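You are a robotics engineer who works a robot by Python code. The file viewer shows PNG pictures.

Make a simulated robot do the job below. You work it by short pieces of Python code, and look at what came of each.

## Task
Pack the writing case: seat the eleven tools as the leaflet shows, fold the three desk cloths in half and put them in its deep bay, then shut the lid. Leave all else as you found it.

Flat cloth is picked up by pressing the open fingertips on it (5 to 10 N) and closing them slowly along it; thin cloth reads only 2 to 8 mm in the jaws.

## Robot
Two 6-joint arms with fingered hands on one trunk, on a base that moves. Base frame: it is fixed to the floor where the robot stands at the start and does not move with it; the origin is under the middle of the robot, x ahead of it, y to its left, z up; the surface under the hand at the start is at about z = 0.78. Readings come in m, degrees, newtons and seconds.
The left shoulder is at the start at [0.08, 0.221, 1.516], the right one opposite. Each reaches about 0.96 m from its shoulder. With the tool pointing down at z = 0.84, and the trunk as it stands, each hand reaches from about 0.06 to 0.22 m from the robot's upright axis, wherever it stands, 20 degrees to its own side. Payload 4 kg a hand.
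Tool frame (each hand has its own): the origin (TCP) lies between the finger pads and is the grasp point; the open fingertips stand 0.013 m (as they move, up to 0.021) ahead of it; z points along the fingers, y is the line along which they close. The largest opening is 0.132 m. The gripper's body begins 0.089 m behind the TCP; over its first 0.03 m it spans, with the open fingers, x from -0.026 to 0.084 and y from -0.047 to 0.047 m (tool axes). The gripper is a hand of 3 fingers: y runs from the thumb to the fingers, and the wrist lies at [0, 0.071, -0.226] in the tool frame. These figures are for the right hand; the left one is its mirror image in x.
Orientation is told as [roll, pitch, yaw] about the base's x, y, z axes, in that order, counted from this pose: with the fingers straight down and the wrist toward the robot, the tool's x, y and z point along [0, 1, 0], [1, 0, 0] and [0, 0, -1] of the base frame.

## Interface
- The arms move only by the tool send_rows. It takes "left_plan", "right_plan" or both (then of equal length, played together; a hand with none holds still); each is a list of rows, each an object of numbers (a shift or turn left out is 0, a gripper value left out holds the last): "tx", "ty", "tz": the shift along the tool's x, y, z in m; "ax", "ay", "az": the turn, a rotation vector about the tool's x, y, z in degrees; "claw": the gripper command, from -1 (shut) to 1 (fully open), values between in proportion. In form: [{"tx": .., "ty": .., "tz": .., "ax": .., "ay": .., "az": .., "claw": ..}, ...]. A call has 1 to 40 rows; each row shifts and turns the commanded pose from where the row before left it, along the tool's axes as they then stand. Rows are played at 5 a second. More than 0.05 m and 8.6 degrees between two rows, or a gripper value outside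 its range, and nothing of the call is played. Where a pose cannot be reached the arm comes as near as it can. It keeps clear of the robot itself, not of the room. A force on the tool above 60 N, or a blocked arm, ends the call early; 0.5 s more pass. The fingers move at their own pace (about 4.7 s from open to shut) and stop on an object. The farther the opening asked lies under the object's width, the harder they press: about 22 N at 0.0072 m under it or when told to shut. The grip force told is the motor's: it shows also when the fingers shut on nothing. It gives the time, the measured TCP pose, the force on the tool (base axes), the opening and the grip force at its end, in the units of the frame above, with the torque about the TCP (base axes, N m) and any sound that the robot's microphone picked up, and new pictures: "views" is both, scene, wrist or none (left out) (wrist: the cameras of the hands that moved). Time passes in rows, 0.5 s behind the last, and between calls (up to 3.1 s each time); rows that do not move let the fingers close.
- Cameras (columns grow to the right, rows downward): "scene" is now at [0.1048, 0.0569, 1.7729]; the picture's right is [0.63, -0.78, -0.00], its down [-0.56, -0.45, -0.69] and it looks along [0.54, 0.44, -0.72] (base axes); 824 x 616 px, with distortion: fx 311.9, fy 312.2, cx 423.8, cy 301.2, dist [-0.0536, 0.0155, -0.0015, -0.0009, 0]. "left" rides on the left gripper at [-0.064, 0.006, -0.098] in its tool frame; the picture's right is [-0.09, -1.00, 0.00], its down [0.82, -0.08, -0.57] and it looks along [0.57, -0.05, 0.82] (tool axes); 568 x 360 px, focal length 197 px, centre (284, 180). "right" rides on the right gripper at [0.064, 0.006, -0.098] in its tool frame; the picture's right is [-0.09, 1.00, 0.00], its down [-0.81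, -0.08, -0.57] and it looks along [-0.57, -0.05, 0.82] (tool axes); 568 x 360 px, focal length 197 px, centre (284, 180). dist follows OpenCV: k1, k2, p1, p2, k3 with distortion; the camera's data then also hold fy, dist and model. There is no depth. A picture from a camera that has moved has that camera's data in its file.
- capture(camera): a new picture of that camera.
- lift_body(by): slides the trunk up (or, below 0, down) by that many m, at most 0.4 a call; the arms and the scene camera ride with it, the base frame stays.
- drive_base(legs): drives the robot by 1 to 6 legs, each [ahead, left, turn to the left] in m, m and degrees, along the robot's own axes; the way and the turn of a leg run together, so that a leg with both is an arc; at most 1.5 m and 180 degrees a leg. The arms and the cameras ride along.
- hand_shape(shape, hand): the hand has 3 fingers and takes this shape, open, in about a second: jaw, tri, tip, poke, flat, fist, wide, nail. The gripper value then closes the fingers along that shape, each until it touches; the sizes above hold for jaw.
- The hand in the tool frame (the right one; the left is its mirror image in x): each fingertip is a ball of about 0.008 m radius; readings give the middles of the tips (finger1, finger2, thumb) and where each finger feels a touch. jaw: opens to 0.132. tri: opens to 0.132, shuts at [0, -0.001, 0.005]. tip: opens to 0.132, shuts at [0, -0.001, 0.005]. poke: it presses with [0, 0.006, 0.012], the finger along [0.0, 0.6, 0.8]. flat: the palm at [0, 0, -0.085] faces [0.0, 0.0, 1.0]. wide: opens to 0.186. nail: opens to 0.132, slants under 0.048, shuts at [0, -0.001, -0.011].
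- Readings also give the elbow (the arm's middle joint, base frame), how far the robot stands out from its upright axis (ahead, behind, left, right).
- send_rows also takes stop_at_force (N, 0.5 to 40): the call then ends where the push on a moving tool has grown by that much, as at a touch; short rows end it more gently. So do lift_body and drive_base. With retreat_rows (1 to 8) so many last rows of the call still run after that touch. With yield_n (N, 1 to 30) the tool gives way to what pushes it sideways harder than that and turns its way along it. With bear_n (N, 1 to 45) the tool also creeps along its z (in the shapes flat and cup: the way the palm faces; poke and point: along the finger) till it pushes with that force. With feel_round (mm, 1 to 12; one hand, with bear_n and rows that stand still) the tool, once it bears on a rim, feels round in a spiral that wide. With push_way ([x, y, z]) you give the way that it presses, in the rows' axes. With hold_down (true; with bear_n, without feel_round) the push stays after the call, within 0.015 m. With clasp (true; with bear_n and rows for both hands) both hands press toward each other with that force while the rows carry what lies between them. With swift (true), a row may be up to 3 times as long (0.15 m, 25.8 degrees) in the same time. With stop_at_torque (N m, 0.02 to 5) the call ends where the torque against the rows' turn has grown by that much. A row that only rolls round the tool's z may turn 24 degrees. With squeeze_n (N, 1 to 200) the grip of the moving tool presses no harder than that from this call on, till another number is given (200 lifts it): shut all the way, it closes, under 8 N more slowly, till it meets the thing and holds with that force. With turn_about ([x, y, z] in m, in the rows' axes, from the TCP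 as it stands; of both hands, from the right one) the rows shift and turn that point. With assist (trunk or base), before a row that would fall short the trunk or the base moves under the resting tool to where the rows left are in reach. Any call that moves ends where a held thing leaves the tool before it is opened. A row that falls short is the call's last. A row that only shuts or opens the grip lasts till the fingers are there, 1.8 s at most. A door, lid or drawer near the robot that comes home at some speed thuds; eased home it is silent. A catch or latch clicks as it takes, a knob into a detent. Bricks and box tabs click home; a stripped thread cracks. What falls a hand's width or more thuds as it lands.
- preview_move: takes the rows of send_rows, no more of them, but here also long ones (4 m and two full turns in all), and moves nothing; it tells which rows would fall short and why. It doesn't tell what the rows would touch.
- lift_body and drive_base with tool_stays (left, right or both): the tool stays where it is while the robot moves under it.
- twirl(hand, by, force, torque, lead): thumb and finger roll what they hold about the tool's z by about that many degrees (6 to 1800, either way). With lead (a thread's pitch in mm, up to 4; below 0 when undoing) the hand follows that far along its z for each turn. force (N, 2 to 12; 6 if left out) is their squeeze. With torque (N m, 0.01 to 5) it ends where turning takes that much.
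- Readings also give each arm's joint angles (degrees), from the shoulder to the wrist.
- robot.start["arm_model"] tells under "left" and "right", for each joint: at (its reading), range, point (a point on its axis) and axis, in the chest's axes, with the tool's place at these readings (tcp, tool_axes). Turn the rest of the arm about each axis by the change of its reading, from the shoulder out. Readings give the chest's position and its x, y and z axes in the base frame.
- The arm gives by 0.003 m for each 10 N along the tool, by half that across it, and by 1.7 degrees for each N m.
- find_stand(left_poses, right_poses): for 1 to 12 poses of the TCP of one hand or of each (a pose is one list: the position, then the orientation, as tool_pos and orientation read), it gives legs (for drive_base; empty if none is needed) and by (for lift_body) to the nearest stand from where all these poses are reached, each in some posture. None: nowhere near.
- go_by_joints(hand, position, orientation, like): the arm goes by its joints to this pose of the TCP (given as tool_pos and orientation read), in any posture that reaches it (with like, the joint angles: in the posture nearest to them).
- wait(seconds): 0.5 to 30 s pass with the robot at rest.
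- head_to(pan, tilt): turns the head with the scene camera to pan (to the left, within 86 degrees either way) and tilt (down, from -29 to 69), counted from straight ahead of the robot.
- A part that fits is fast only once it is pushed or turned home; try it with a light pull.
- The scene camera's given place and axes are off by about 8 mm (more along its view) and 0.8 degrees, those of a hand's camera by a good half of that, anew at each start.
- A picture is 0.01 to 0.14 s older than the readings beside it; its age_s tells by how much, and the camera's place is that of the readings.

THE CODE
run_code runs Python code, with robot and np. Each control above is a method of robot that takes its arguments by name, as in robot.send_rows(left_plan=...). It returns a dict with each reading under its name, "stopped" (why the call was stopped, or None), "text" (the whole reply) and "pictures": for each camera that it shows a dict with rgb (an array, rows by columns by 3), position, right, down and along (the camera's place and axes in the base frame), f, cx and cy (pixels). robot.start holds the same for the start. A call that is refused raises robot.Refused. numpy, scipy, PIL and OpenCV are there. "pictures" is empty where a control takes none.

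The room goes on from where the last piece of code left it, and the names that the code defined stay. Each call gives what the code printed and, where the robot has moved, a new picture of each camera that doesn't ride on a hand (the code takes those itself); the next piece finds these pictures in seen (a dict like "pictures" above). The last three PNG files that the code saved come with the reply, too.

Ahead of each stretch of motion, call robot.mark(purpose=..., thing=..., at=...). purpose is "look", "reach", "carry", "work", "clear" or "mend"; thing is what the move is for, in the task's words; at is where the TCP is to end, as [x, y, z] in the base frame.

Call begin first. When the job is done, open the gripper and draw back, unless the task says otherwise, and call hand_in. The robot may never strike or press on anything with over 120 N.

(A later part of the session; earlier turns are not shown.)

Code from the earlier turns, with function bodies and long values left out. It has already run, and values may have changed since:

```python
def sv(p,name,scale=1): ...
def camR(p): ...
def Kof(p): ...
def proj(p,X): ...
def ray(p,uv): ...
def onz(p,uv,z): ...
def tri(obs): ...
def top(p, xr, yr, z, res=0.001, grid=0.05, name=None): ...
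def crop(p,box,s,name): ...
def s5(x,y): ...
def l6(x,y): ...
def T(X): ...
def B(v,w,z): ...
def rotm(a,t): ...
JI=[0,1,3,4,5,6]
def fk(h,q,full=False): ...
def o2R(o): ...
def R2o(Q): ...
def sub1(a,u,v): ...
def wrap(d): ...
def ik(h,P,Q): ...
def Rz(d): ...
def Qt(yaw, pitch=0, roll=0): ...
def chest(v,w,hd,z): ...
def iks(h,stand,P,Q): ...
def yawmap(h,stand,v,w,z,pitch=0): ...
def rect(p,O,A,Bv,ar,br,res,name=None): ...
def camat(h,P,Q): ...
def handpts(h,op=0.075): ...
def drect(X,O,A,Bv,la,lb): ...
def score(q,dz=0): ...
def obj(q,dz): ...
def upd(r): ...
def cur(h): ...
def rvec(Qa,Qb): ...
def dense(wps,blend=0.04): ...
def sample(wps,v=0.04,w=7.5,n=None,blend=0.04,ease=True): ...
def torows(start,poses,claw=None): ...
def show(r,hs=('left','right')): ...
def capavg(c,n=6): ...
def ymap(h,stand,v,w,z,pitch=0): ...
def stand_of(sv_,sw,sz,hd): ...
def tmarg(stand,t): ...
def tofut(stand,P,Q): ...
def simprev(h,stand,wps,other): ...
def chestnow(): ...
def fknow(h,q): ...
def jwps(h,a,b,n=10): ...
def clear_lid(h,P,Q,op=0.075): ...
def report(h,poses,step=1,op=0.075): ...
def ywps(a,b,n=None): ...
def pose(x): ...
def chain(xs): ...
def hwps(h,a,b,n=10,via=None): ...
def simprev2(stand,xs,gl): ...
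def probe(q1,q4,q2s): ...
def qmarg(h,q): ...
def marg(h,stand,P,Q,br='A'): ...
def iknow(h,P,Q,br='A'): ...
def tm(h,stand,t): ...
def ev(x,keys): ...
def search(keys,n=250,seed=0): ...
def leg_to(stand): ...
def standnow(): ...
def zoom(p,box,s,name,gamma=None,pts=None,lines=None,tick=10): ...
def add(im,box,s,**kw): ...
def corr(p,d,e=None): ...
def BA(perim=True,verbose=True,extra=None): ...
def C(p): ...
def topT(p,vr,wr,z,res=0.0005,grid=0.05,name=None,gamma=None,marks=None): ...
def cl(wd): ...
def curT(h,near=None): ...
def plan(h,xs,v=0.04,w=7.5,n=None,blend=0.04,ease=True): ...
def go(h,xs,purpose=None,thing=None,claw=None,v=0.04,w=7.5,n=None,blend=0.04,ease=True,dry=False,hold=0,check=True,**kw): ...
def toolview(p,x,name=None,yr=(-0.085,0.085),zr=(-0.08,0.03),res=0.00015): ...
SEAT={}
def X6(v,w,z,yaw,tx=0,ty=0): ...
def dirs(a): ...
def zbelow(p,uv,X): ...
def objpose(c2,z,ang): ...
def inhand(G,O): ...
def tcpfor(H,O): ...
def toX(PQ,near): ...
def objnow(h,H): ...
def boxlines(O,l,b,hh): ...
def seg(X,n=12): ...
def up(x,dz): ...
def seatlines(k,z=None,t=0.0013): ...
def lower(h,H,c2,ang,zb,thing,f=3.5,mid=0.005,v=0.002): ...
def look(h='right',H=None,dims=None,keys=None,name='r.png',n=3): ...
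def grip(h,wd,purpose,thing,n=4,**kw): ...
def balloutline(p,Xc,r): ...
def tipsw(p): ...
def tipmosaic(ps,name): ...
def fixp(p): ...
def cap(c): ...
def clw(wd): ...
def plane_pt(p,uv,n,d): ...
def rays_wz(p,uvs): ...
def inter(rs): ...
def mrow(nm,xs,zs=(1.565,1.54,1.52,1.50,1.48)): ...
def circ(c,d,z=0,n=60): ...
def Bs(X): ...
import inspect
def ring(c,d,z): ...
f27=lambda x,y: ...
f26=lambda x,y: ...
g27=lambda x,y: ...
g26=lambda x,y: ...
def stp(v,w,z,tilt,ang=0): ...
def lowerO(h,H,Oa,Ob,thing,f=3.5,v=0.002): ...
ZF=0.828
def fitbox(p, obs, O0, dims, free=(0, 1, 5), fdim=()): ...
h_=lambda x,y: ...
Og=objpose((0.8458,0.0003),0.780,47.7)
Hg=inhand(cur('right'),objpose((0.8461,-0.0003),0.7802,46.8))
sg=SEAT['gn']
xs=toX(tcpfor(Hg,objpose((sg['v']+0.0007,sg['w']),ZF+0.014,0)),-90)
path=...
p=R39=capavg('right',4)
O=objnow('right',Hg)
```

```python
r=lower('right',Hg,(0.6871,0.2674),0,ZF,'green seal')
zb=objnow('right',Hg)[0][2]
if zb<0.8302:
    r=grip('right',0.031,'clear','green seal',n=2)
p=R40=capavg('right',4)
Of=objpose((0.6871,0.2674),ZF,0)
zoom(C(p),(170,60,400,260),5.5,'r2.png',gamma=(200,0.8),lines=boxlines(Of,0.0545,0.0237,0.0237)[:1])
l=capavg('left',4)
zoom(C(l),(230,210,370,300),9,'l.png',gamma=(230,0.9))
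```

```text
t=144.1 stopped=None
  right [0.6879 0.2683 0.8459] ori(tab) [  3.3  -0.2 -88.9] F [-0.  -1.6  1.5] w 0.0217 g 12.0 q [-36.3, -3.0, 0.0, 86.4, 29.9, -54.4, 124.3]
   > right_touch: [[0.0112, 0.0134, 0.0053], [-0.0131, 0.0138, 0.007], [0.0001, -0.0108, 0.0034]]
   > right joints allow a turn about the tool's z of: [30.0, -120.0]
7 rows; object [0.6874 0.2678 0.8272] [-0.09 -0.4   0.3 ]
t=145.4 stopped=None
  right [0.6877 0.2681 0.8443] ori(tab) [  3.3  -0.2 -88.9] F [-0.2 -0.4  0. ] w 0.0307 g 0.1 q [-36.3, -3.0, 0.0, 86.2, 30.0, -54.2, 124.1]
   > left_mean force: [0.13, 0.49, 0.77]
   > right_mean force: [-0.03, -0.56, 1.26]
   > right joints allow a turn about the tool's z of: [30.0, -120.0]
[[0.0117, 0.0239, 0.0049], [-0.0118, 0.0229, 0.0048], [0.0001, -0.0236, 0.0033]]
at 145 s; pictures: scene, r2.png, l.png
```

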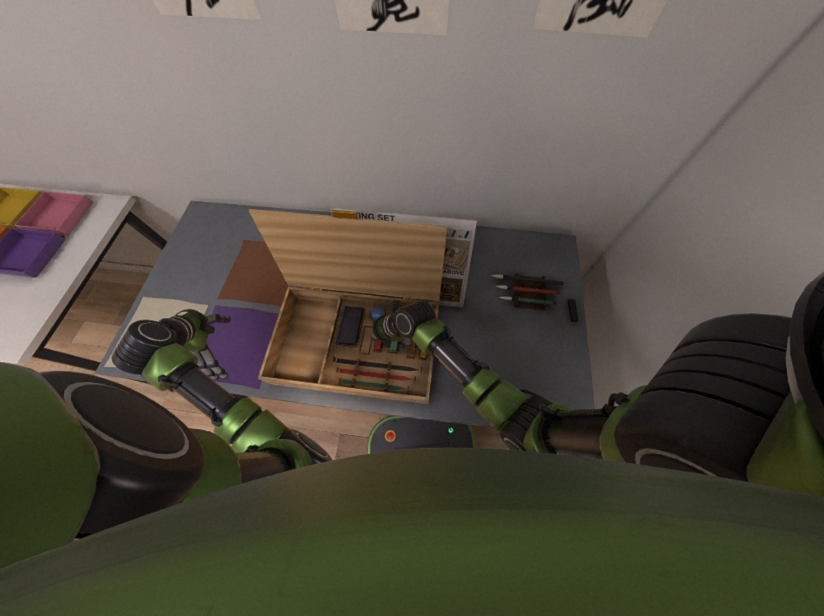

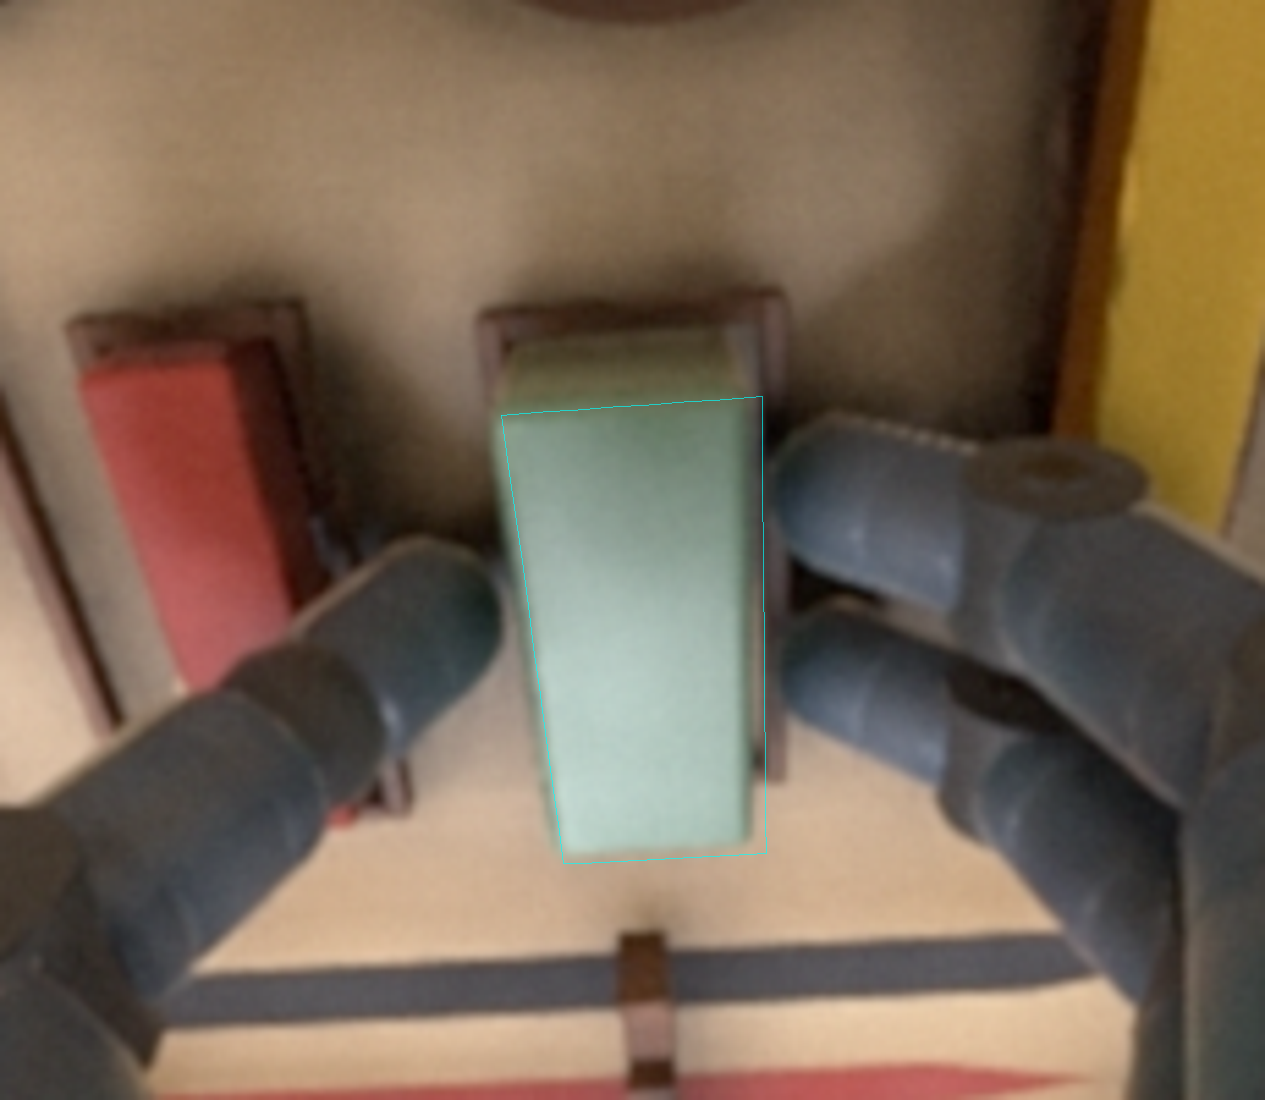

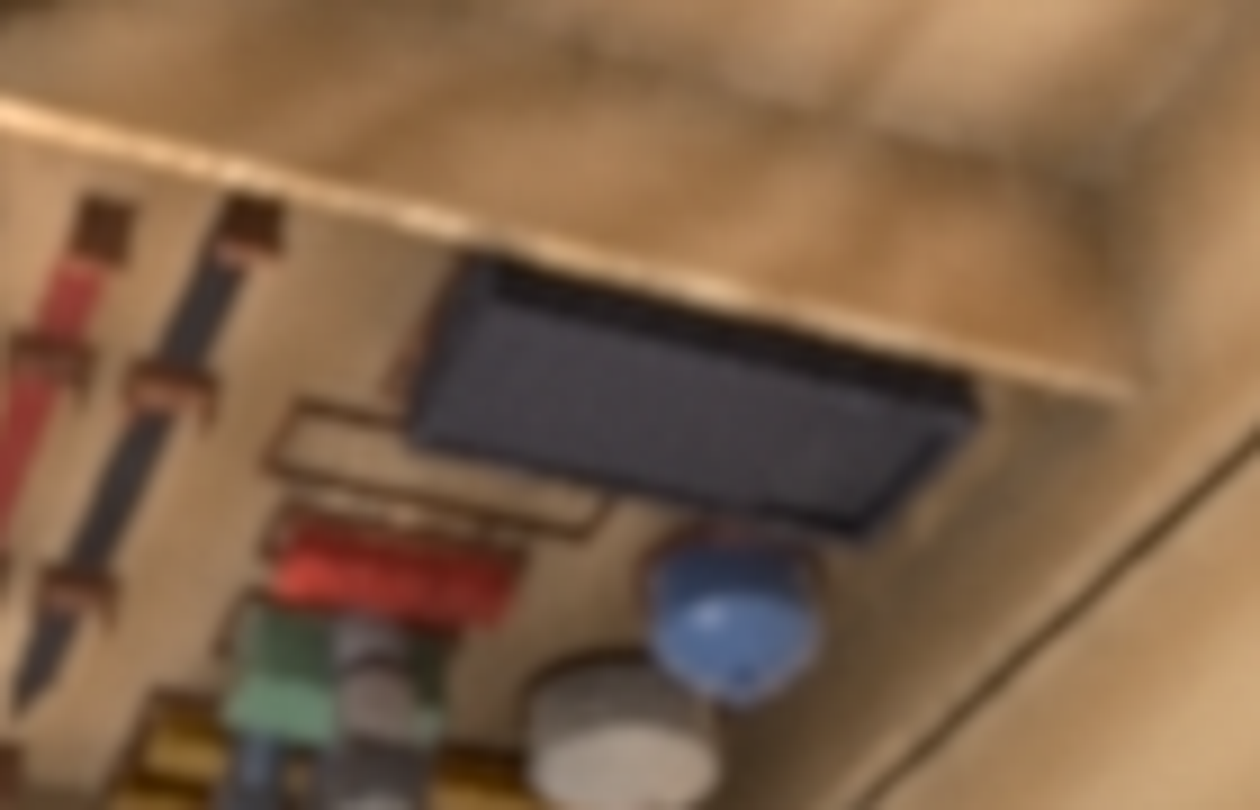

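```python
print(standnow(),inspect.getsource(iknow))
for yaw in (4,-176):
    for z in (0.796,0.83):
        m,q=iknow('right',*pose((0.878,-0.303,z,yaw)));print(yaw,z,m,None if q is None else q[JI].round(0))
for z in (0.843,0.86,0.895):
    x=(0.687,0.3536,z,0);m,q=iknow('right',*pose(x));print('place',z,m,None if q is None else q[JI].round(0),clear_lid('right',*pose(x),0.05))
for v_ in (0.614,0.585,0.5555):
  for z in (0.845,0.895):
    x=(v_,0.32,z,0);m,q=iknow('right',*pose(x));print('brush',v_,z,m,None if q is None else q[JI].round(0))
for v_ in (0.896,0.9356,0.9753):
  for z in (0.803,0.85):
    x=(v_,-0.165,z,-180);m,q=iknow('right',*pose(x));print('rack',v_,z,m,None if q is None else q[JI].round(0))
ps=go('right',[(0.688,0.268,0.89,-89),(0.72,0.1,0.9,-70),(0.878,-0.303,0.83,4),(0.878,-0.303,0.796,4)],dry=True)
```

```text
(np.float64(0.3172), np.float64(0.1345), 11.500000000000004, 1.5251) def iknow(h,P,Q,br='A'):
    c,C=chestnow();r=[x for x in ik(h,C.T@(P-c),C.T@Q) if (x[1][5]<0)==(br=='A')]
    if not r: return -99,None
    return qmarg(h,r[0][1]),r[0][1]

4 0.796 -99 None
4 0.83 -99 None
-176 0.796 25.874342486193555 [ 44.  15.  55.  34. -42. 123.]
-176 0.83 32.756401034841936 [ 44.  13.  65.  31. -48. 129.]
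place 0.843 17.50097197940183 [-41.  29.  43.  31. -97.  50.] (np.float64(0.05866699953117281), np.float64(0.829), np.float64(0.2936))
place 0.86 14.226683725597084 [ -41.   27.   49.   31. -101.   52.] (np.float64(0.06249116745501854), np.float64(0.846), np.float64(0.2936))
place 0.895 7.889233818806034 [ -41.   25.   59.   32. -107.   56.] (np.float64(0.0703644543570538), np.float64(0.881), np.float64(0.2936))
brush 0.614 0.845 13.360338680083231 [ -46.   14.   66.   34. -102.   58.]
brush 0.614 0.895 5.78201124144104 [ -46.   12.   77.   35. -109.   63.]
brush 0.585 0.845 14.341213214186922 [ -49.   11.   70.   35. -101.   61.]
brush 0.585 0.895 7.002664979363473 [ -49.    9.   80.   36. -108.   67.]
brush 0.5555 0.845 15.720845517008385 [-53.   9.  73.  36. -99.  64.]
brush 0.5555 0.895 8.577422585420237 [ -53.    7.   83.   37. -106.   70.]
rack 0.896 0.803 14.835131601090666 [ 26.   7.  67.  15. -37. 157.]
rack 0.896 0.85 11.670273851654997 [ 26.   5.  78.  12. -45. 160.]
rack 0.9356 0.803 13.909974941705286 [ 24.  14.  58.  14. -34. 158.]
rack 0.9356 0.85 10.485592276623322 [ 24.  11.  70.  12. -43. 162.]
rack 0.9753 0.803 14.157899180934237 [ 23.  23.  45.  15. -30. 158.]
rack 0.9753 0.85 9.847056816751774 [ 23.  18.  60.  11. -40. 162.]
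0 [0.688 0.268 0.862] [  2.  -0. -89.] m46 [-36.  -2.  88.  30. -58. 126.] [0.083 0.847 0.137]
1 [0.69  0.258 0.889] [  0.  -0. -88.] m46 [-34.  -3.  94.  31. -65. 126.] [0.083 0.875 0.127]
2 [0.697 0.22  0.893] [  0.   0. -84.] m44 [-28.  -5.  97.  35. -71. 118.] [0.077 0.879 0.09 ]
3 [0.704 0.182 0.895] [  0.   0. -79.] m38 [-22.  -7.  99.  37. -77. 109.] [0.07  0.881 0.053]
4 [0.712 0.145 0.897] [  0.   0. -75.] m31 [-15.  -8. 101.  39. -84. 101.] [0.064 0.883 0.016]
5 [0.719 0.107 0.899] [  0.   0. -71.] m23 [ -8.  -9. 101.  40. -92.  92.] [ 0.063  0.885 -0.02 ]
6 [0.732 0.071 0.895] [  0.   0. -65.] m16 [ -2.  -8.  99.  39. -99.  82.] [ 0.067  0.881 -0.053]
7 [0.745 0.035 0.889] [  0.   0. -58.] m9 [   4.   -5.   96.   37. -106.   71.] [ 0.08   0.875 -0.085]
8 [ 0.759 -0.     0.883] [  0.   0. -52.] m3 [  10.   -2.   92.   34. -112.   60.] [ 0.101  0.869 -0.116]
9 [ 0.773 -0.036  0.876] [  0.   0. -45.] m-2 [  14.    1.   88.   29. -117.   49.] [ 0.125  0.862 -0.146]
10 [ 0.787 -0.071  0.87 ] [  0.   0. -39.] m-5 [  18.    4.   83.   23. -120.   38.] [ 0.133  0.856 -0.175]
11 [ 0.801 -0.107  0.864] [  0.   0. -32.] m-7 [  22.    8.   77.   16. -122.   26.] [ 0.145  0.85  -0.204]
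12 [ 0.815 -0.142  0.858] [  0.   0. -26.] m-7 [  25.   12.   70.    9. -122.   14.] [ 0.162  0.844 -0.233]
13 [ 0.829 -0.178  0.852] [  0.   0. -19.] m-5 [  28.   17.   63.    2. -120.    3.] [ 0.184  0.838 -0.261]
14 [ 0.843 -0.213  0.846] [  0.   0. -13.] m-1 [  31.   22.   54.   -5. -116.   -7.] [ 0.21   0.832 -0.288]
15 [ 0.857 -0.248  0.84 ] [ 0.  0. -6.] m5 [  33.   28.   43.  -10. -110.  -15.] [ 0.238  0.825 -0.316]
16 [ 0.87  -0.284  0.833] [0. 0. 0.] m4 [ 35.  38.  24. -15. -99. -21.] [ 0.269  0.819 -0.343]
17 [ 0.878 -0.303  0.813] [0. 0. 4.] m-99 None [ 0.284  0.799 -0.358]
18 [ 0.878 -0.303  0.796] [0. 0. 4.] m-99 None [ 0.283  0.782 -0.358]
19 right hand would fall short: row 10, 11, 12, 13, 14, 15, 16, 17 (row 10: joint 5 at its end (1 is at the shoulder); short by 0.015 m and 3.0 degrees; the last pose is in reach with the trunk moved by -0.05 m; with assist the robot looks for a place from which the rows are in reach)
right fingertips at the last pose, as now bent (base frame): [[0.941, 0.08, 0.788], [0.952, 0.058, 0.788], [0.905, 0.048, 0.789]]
at 145 s; pictures: scene
```

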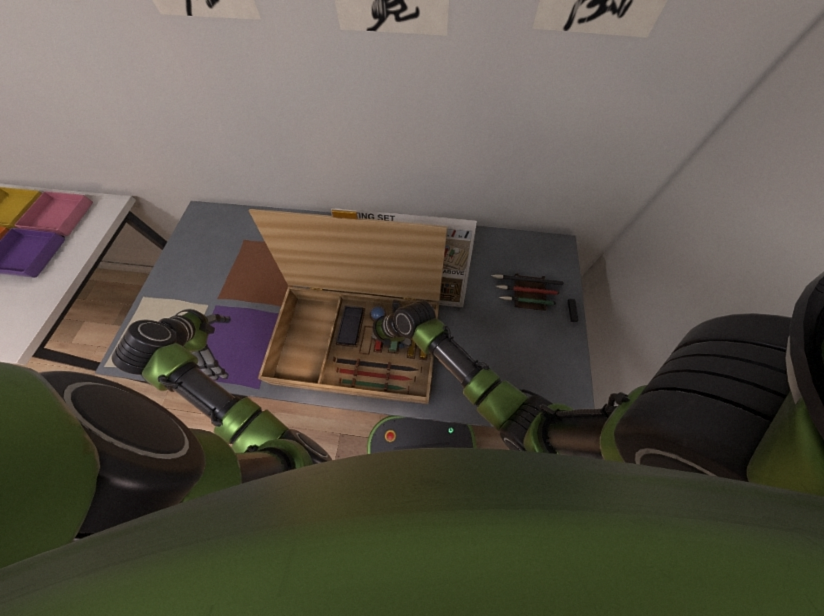

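```python
path=[(0.6877,0.268,0.893,-89,-2),(0.72,0.1,0.902,-98),(0.83,-0.22,0.875,-158),(0.878,-0.303,0.832,-176)]
ps=go('right',path,dry=True,v=0.045,w=8.2)
r=go('right',path,'reach','black ink stick',v=0.045,w=8.2,claw=lambda i,n: cl(0.031) if i<2 else cl(0.098))
p=R41=capavg('right',4)
Ok=objpose((0.878,-0.303),0.780,4)
zoom(C(p),(130,40,440,260),4.3,'r2.png',gamma=(170,0.7),lines=boxlines(Ok,0.079,0.0226,0.014))
zoom(C(p),(0,0,568,360),2.5,'r.png',gamma=(170,0.7))
```

```text
0 [0.688 0.268 0.863] [  3.  -0. -89.] m45 [-36.  -3.  89.  29. -57. 127.] [0.085 0.849 0.137]
1 [0.69  0.256 0.892] [  2.  -0. -90.] m44 [-35.  -4.  95.  29. -63. 128.] [0.088 0.878 0.125]
2 [0.698 0.215 0.896] [  1.   0. -92.] m47 [-29.  -7. 100.  31. -65. 125.] [0.08  0.882 0.084]
3 [0.706 0.173 0.898] [  1.   0. -94.] m44 [-22. -10. 103.  32. -68. 122.] [0.072 0.884 0.043]
4 [0.714 0.132 0.9  ] [  0.   0. -96.] m42 [-15. -13. 105.  34. -72. 117.] [0.069 0.886 0.001]
5 [0.723 0.091 0.901] [   0.    0. -100.] m41 [ -7. -14. 106.  36. -74. 114.] [ 0.086  0.887 -0.039]
6 [0.737 0.051 0.898] [   0.    0. -107.] m7 [  1. -15. 106.  36. -74. 113.] [ 0.109  0.884 -0.077]
7 [0.751 0.011 0.894] [   0.    0. -115.] m8 [  8. -14. 106.  36. -73. 113.] [ 0.124  0.88  -0.114]
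8 [ 0.764 -0.029  0.891] [   0.    0. -122.] m9 [ 15. -13. 104.  36. -73. 113.] [ 0.132  0.877 -0.149]
9 [ 0.778 -0.069  0.888] [   0.    0. -130.] m10 [ 22. -12. 102.  36. -72. 114.] [ 0.147  0.874 -0.184]
10 [ 0.792 -0.109  0.884] [   0.    0. -137.] m13 [ 28.  -9.  99.  35. -71. 115.] [ 0.172  0.87  -0.217]
11 [ 0.806 -0.149  0.881] [   0.    0. -145.] m15 [ 33.  -7.  96.  35. -69. 117.] [ 0.204  0.867 -0.25 ]
12 [ 0.819 -0.189  0.878] [   0.    0. -152.] m19 [ 37.  -3.  92.  34. -67. 119.] [ 0.241  0.864 -0.282]
13 [ 0.835 -0.227  0.87 ] [   0.    0. -160.] m23 [ 40.   1.  87.  33. -63. 122.] [ 0.271  0.857 -0.314]
14 [ 0.854 -0.261  0.854] [   0.    0. -167.] m28 [ 42.   6.  78.  32. -57. 125.] [ 0.297  0.84  -0.349]
15 [ 0.869 -0.288  0.84 ] [   0.    0. -173.] m32 [ 44.  10.  70.  31. -52. 128.] [ 0.32   0.826 -0.376]
16 [ 0.878 -0.303  0.832] [   0.    0. -176.] m33 [ 44.  13.  65.  30. -48. 129.] [ 0.335  0.818 -0.391]
17 every row is in reach
right fingertips at the last pose, as now bent (base frame): [[0.911, 0.037, 0.824], [0.9, 0.059, 0.824], [0.948, 0.069, 0.825]]
t=149.5 stopped=None
  right [ 0.8763 -0.3044  0.8297] ori(tab) [  -0.3   -0.4 -175.8] F [-0.2 -0.6  0.5] w 0.098 g 0.1 q [45.4, 12.1, 0.0, 65.6, 31.5, -49.2, 127.4]
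   > right joints allow a turn about the tool's z of: [20.0, -90.0]
at 149 s; pictures: scene, r2.png, r.png
```

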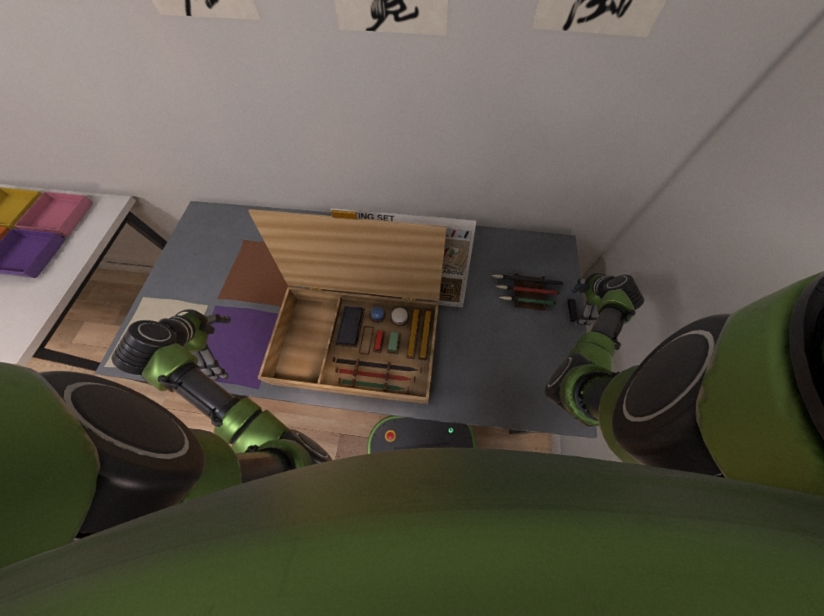

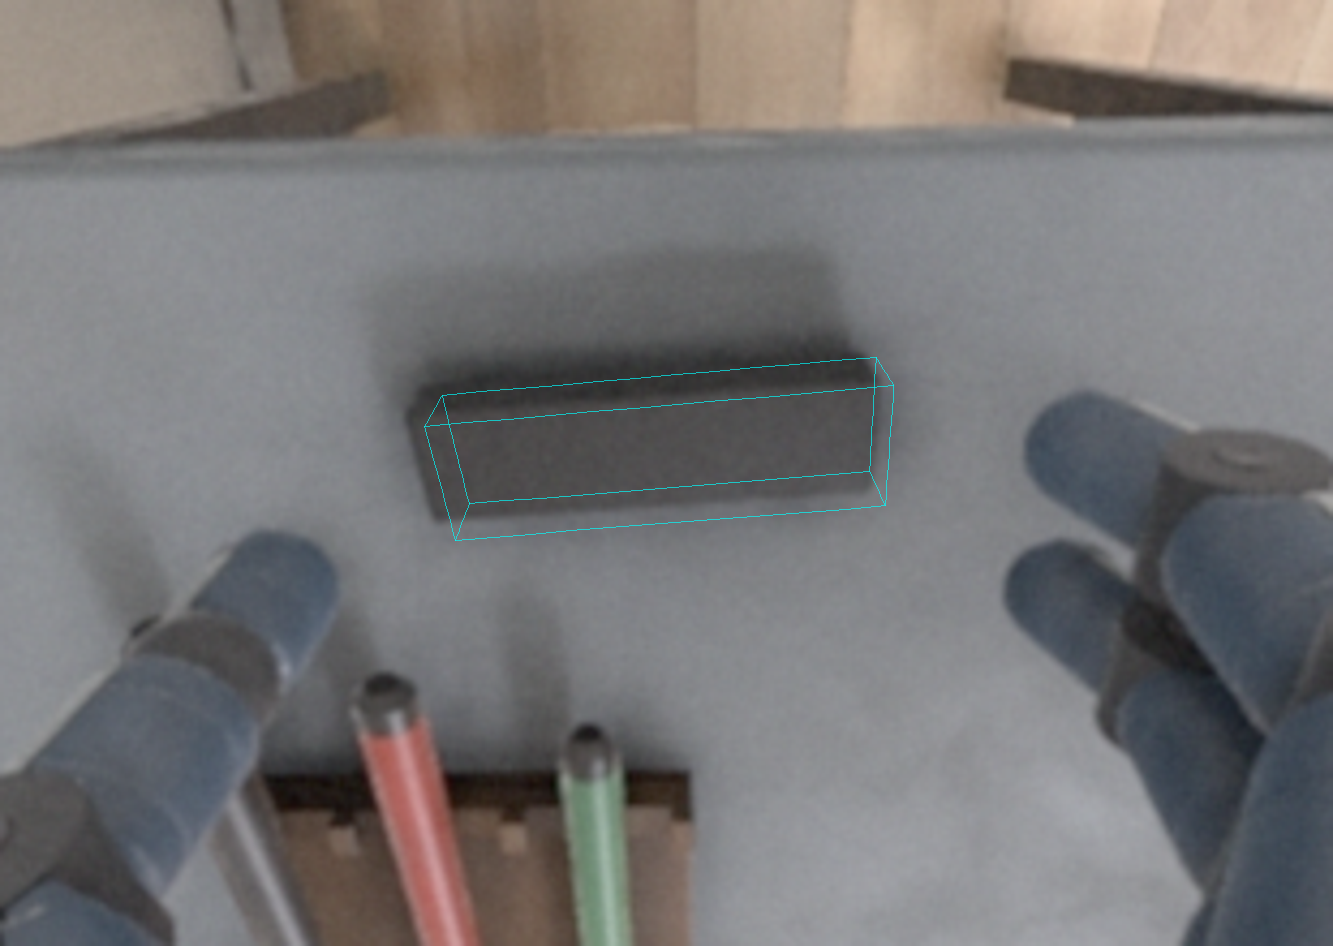

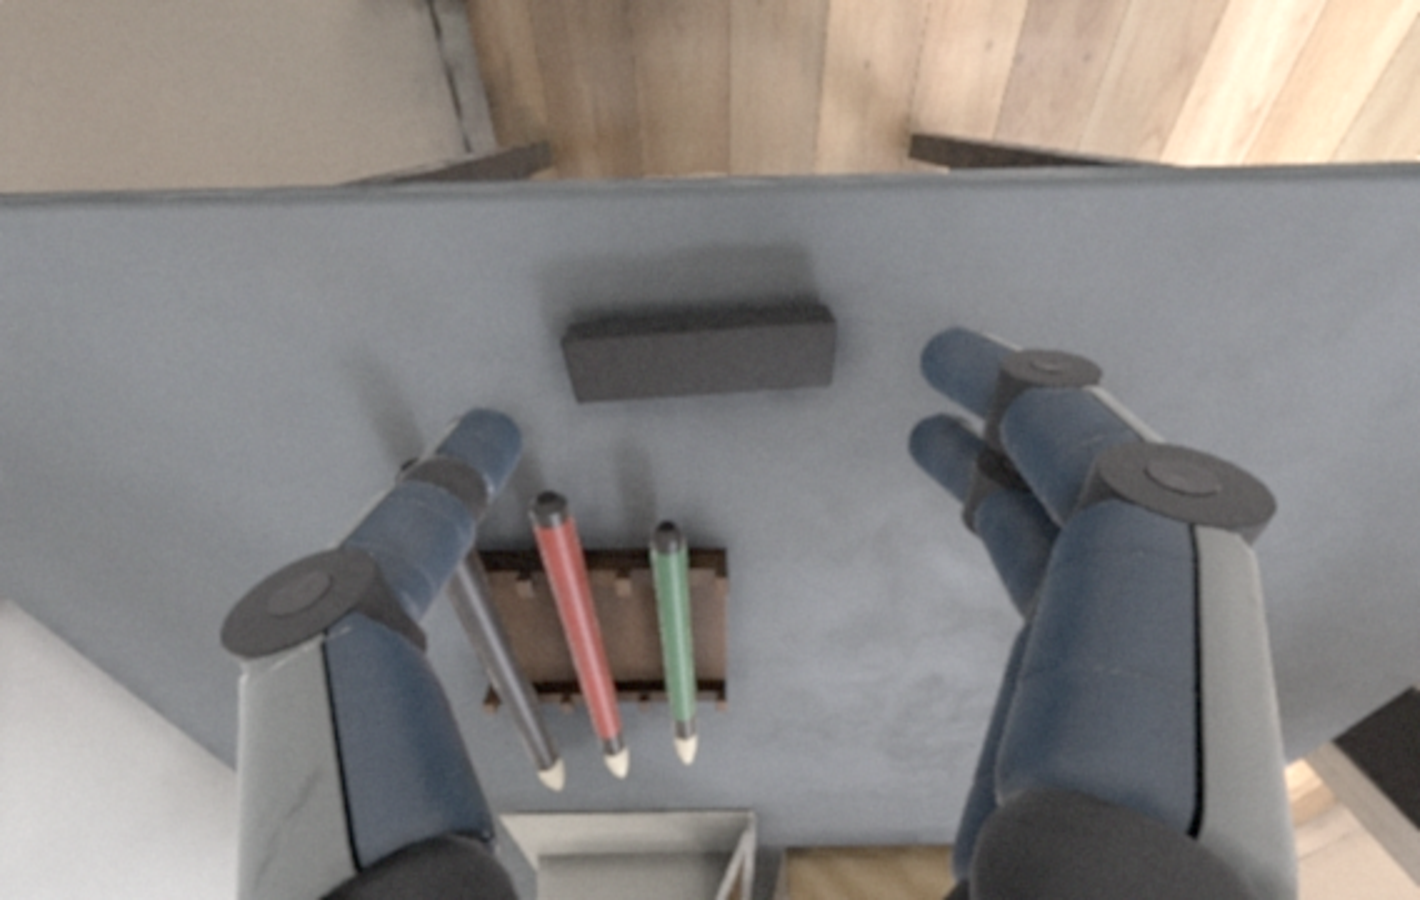

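```python
zoom(C(R41),(215,110,345,175),10,'r2.png',gamma=(130,0.8))
k_=lambda x,y:(130+x/4.3,40+y/4.3)
obs41=[((1,-1,1),k_(406,412)),((-1,-1,1),k_(880,380)),((-1,1,1),k_(872,491)),((1,1,1),k_(435,521)),((1,-1,0),k_(422,386)),((-1,-1,0),k_(862,352))]
Ok,dk=fitbox(C(R41),obs41,Ok,(0.079,0.0226,0.0127));fitbox(C(R41),obs41,Ok,(0.079,0.0226,0.0127),fdim=(0,1,2));fitbox(C(R41),obs41,Ok,(0.079,0.0226,0.0127),fdim=(2,))
```

```text
obj [ 0.8809 -0.3048  0.78  ] [0.   0.   3.15] [0.079  0.0226 0.0127] res [ 0.4 -0.5 -0.7 -1.  -0.9  1.3  0.7  1.1  0.6 -0.7 -0.  -0.4]
obj [ 0.8809 -0.3052  0.78  ] [0.   0.   3.17] [0.0797 0.021  0.013 ] res [-0.1  0.3 -0.2 -0.3 -0.3  0.1 -0.2 -0.   0.3 -0.2  0.4  0.1]
obj [ 0.8809 -0.3049  0.78  ] [0.   0.   3.15] [0.079  0.0226 0.0127] res [ 0.4 -0.5 -0.7 -1.  -0.9  1.3  0.7  1.1  0.6 -0.8 -0.  -0.4]
at 149 s; pictures: r2.png
```

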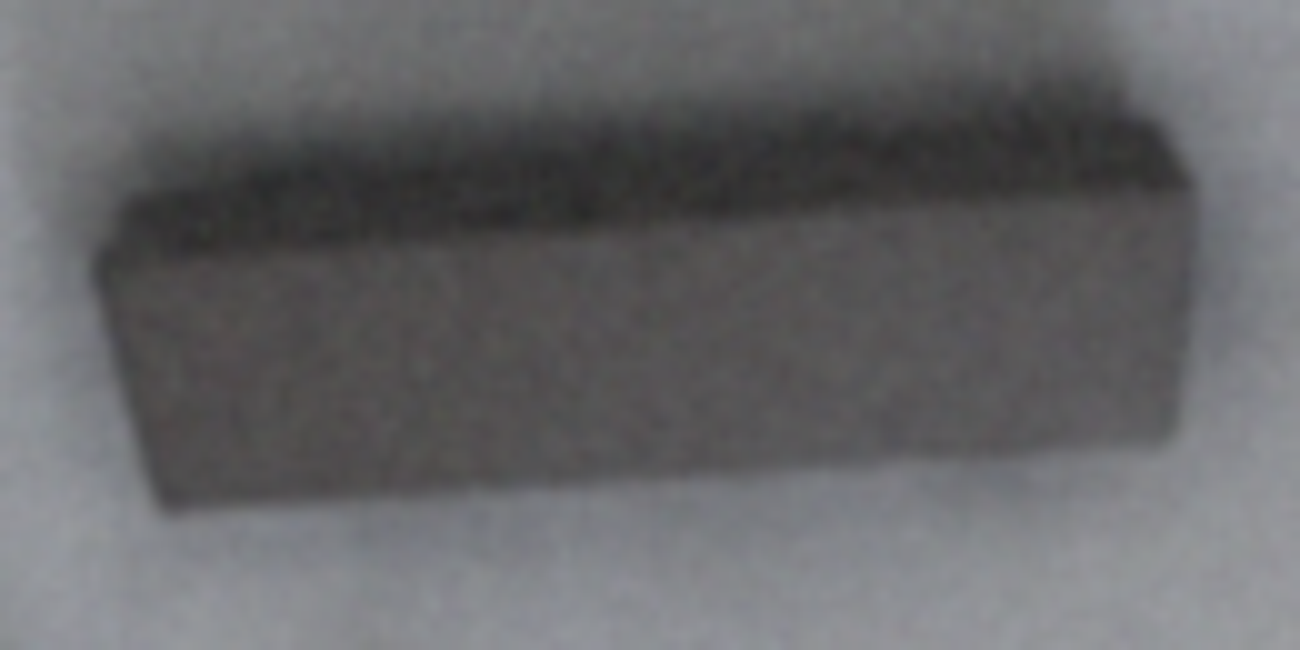

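```python
r=go('right',[(0.8809,-0.305,0.7953,-176.85)],'reach','black ink stick',claw=cl(0.092),v=0.011)
p=R42=capavg('right',3)
zoom(C(p),(130,40,440,260),4.3,'r.png',gamma=(170,0.7),lines=boxlines(Ok,0.0795,0.022,0.013))
```

```text
t=150.8 stopped=None
  right [ 0.8817 -0.3048  0.7948] ori(tab) [   0.1    0.  -176.8] F [-0.2 -0.2  0.2] w 0.0914 g 0.0 q [44.9, 15.1, 0.0, 55.0, 35.0, -41.6, 122.9]
   > right joints allow a turn about the tool's z of: [20.0, -60.0]
at 151 s; pictures: scene, r.png
```

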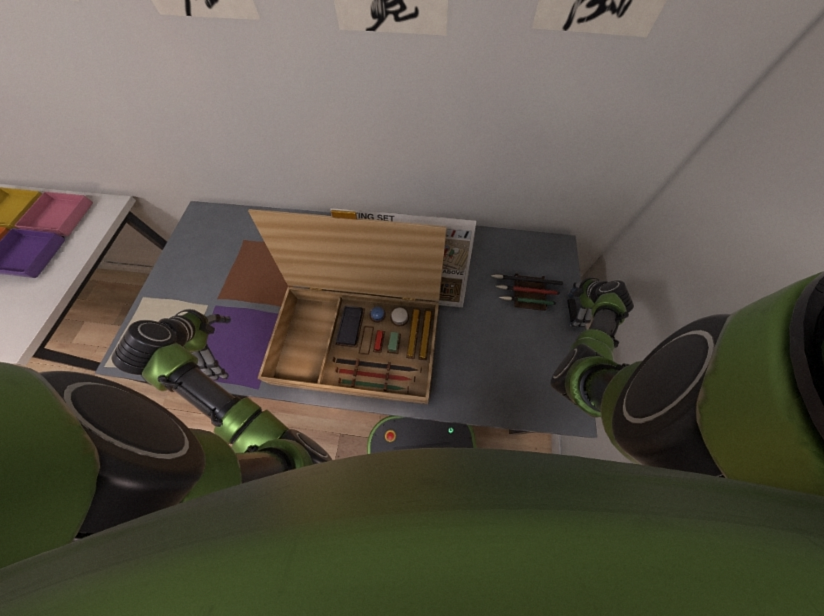

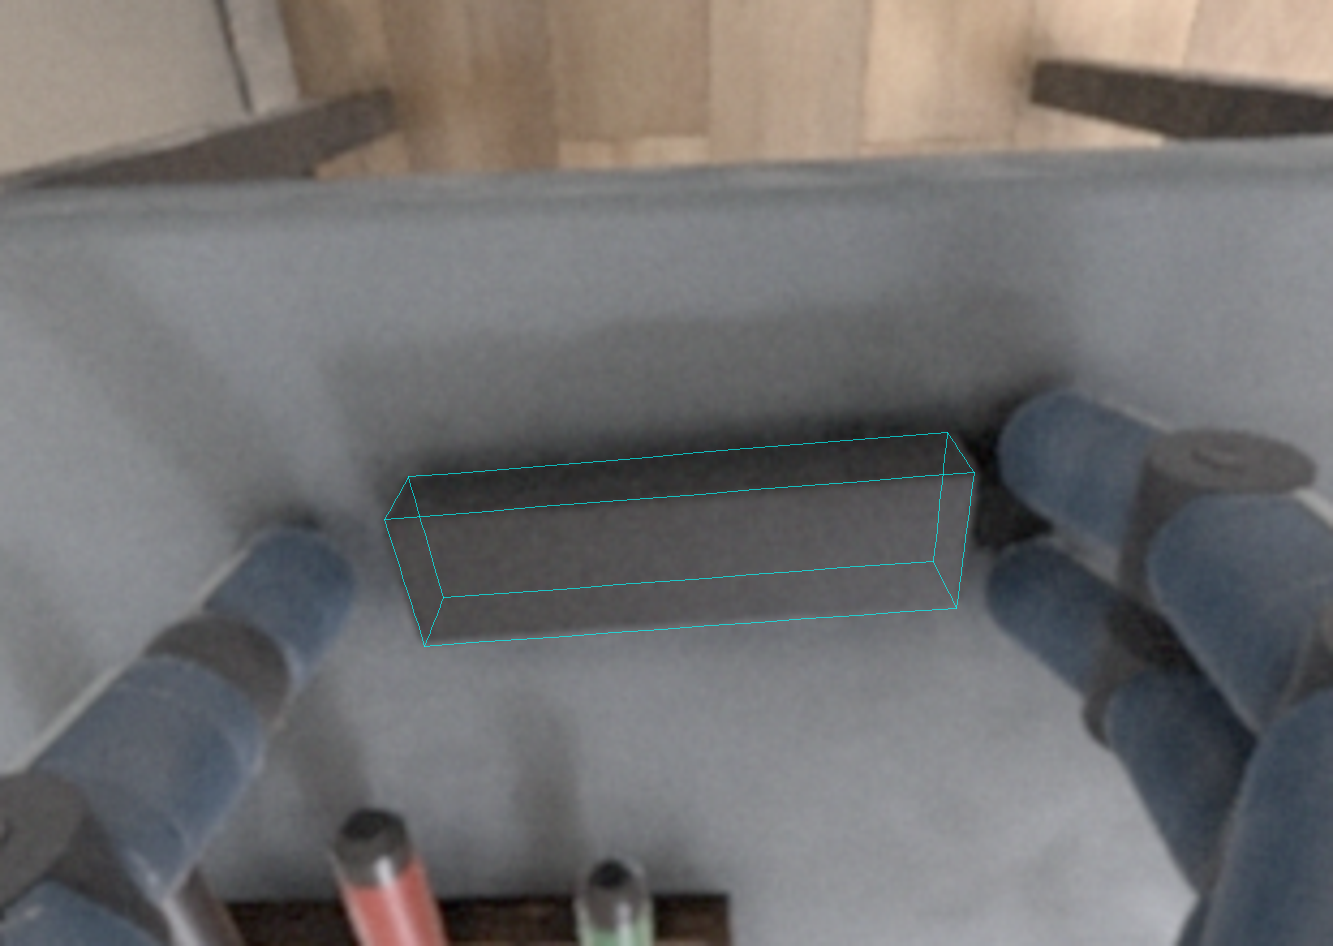

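```python
r=grip('right',0,'reach','black ink stick',n=4,squeeze_n=9)
p=R43=capavg('right',4)
zoom(C(p),(190,110,380,220),7,'r.png',gamma=(150,0.7),lines=boxlines(Ok,0.0795,0.022,0.013))
```

```text
t=152.6 stopped=None
  right [ 0.8816 -0.305   0.7949] ori(tab) [   0.1   -0.1 -177.3] F [0.2 0.  0.1] w 0.0748 g 9.1 q [44.8, 15.1, 0.0, 55.1, 34.6, -41.4, 123.6]
   > left_mean force: [0.0, 0.68, 0.89]
   > right_mean force: [-0.02, -0.06, 0.12]
   > right_touch: [[0.0111, 0.0406, 0.0054], [-0.0087, 0.0407, 0.0051], [0.0, -0.0394, 0.0047]]
   > right joints allow a turn about the tool's z of: [20.0, -60.0]
[[0.012, 0.0474, 0.0055], [-0.0118, 0.0469, 0.0048], [0.0002, -0.045, 0.0044]]
at 153 s; pictures: scene, r.png
```

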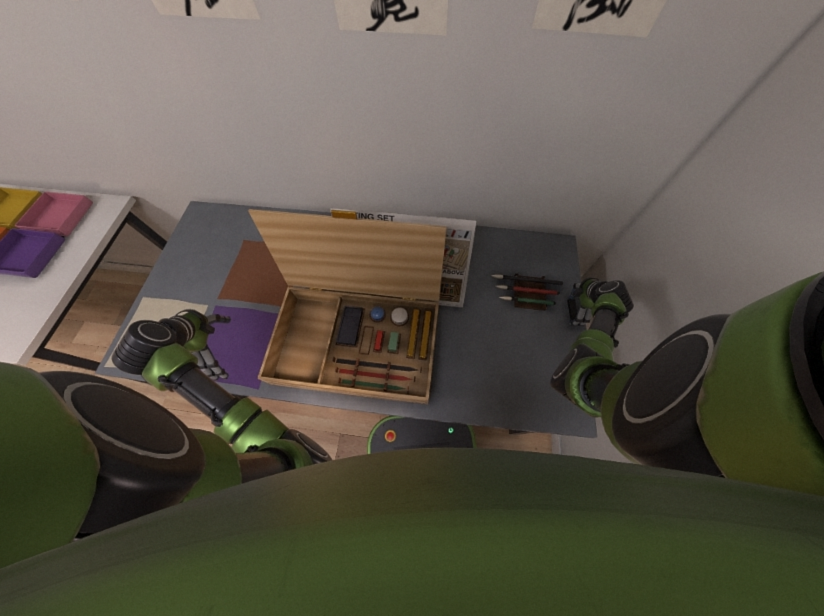

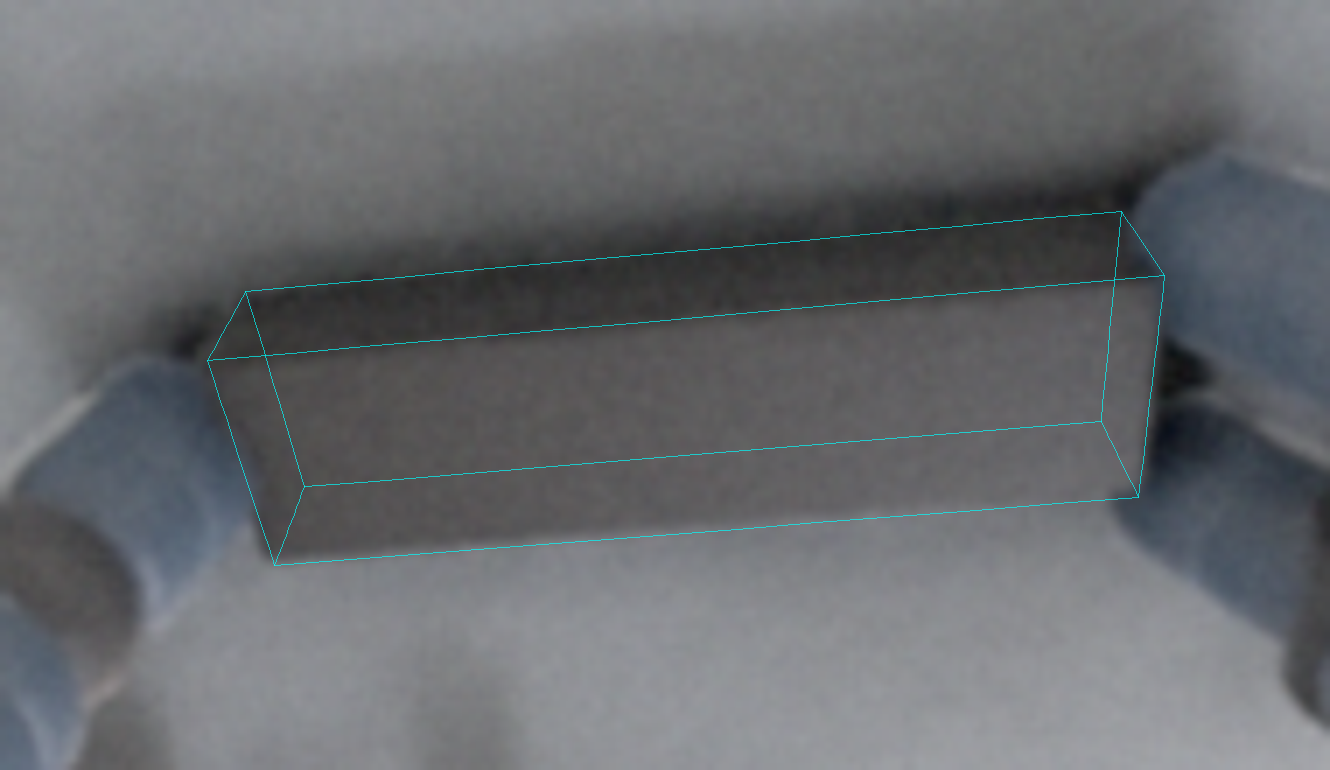

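```python
Hk=inhand(cur('right'),objpose((0.8811,-0.3050),0.780,3.3-180));print(Hk[0])
sk=SEAT['bk']
xs=toX(tcpfor(Hk,objpose((sk['v']+0.0003,sk['w']),ZF+0.016,0)),0);print(xs)
path=[(0.880,-0.302,0.832,-176),(0.81,-0.16,0.875,-138),(0.72,0.09,0.90,-70),(0.692,0.29,0.90,-14),(xs[0],xs[1],0.885,xs[3],xs[4],xs[5]),xs]
ps=go('right',path,dry=True,v=0.04,w=8.2)
```

```text
[-0.0000816   0.00044614  0.01490068]
[ 0.68680347  0.35366053  0.8589     -0.59999998 -0.10104169  0.09894734]
0 [ 0.881 -0.304  0.812] [   0.   -0. -177.] m29 [ 44.  14.  60.  32. -45. 127.] [ 0.334  0.798 -0.392]
2 [ 0.859 -0.26   0.845] [   0.    0. -165.] m29 [ 42.   7.  76.  33. -57. 122.] [ 0.292  0.831 -0.347]
4 [ 0.83  -0.2    0.863] [   0.    0. -149.] m22 [ 38.  -0.  87.  36. -67. 114.] [ 0.233  0.849 -0.297]
6 [ 0.803 -0.141  0.877] [   0.    0. -133.] m16 [ 32.  -6.  95.  38. -75. 107.] [ 0.175  0.863 -0.253]
8 [ 0.782 -0.083  0.883] [   0.    0. -117.] m13 [ 25.  -9.  99.  39. -81. 101.] [ 0.134  0.869 -0.206]
10 [ 0.761 -0.025  0.888] [   0.    0. -101.] m11 [ 16. -11. 101.  39. -86.  96.] [ 0.123  0.875 -0.154]
12 [0.74  0.033 0.894] [  0.   0. -85.] m11 [  5. -11. 103.  40. -90.  92.] [ 0.107  0.88  -0.097]
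14 [0.72  0.092 0.9  ] [  0.   0. -70.] m21 [ -6.  -9. 102.  40. -94.  89.] [ 0.068  0.886 -0.035]
16 [0.712 0.148 0.9  ] [  0.   0. -54.] m17 [-16.  -4.  97.  40. -98.  85.] [0.073 0.886 0.031]
18 [0.704 0.205 0.9  ] [  0.   0. -38.] m13 [ -24.    2.   90.   39. -102.   79.] [0.07  0.886 0.101]
20 [0.696 0.261 0.9  ] [  0.   0. -22.] m9 [ -32.    9.   81.   37. -106.   71.] [0.068 0.886 0.175]
22 [0.689 0.327 0.891] [ 0. -0. -6.] m8 [ -39.   20.   65.   34. -107.   60.] [0.068 0.877 0.259]
24 [0.687 0.354 0.859] [ 0. -0. -1.] m15 [ -41.   27.   49.   32. -100.   52.] [0.063 0.845 0.293]
25 every row is in reach
right fingertips at the last pose, as now bent (base frame): [[0.534, 0.619, 0.853], [0.543, 0.597, 0.853], [0.453, 0.573, 0.854]]
at 153 s; pictures: scene
```

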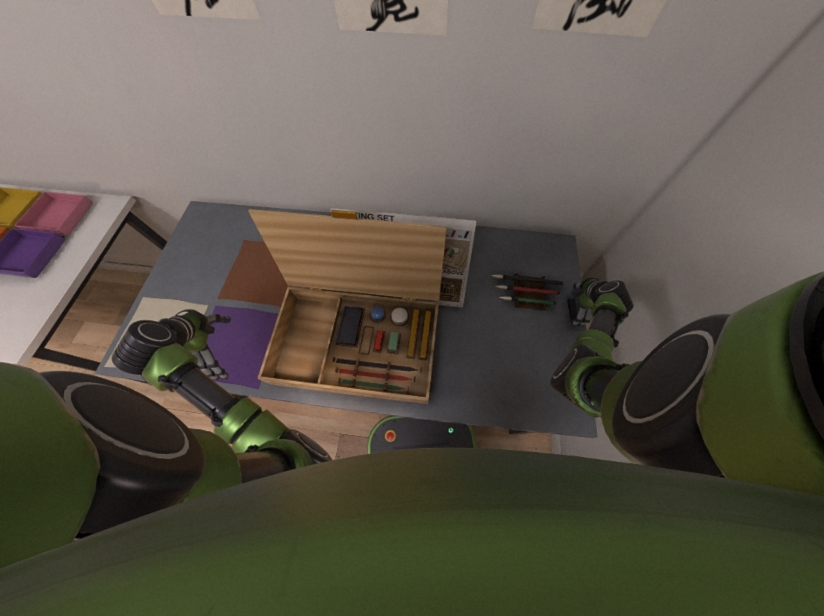

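```python
r=go('right',path,'carry','black ink stick',v=0.04,w=8.2)
p=R44=capavg('right',4)
O=objnow('right',Hk);print(T(O[0]))
zoom(C(p),(150,60,420,250),5,'r.png',gamma=(190,0.75),lines=boxlines(O,0.0795,0.022,0.013)+sum([seatlines(k) for k in ('bk','rd','st')],[]))
zoom(C(p),(0,0,568,360),2.5,'r2.png',gamma=(200,0.8))
```

```text
t=158.2 stopped=None
  right [0.6844 0.354  0.8587] ori(tab) [ 0.1 -0.3 -0.3] F [-0.3 -0.4 -0.1] w 0.0748 g 9.3 q [-41.3, 26.2, 0.0, 49.8, 31.5, -100.4, 52.2]
   > right_touch: [[0.0117, 0.041, 0.0046], [-0.009, 0.0407, 0.0046], [0.0004, -0.0392, 0.0043]]
   > right joints allow a turn about the tool's z of: [110.0, -230.0]
[0.685  0.3539 0.8438]
at 158 s; pictures: scene, r.png, r2.png
```

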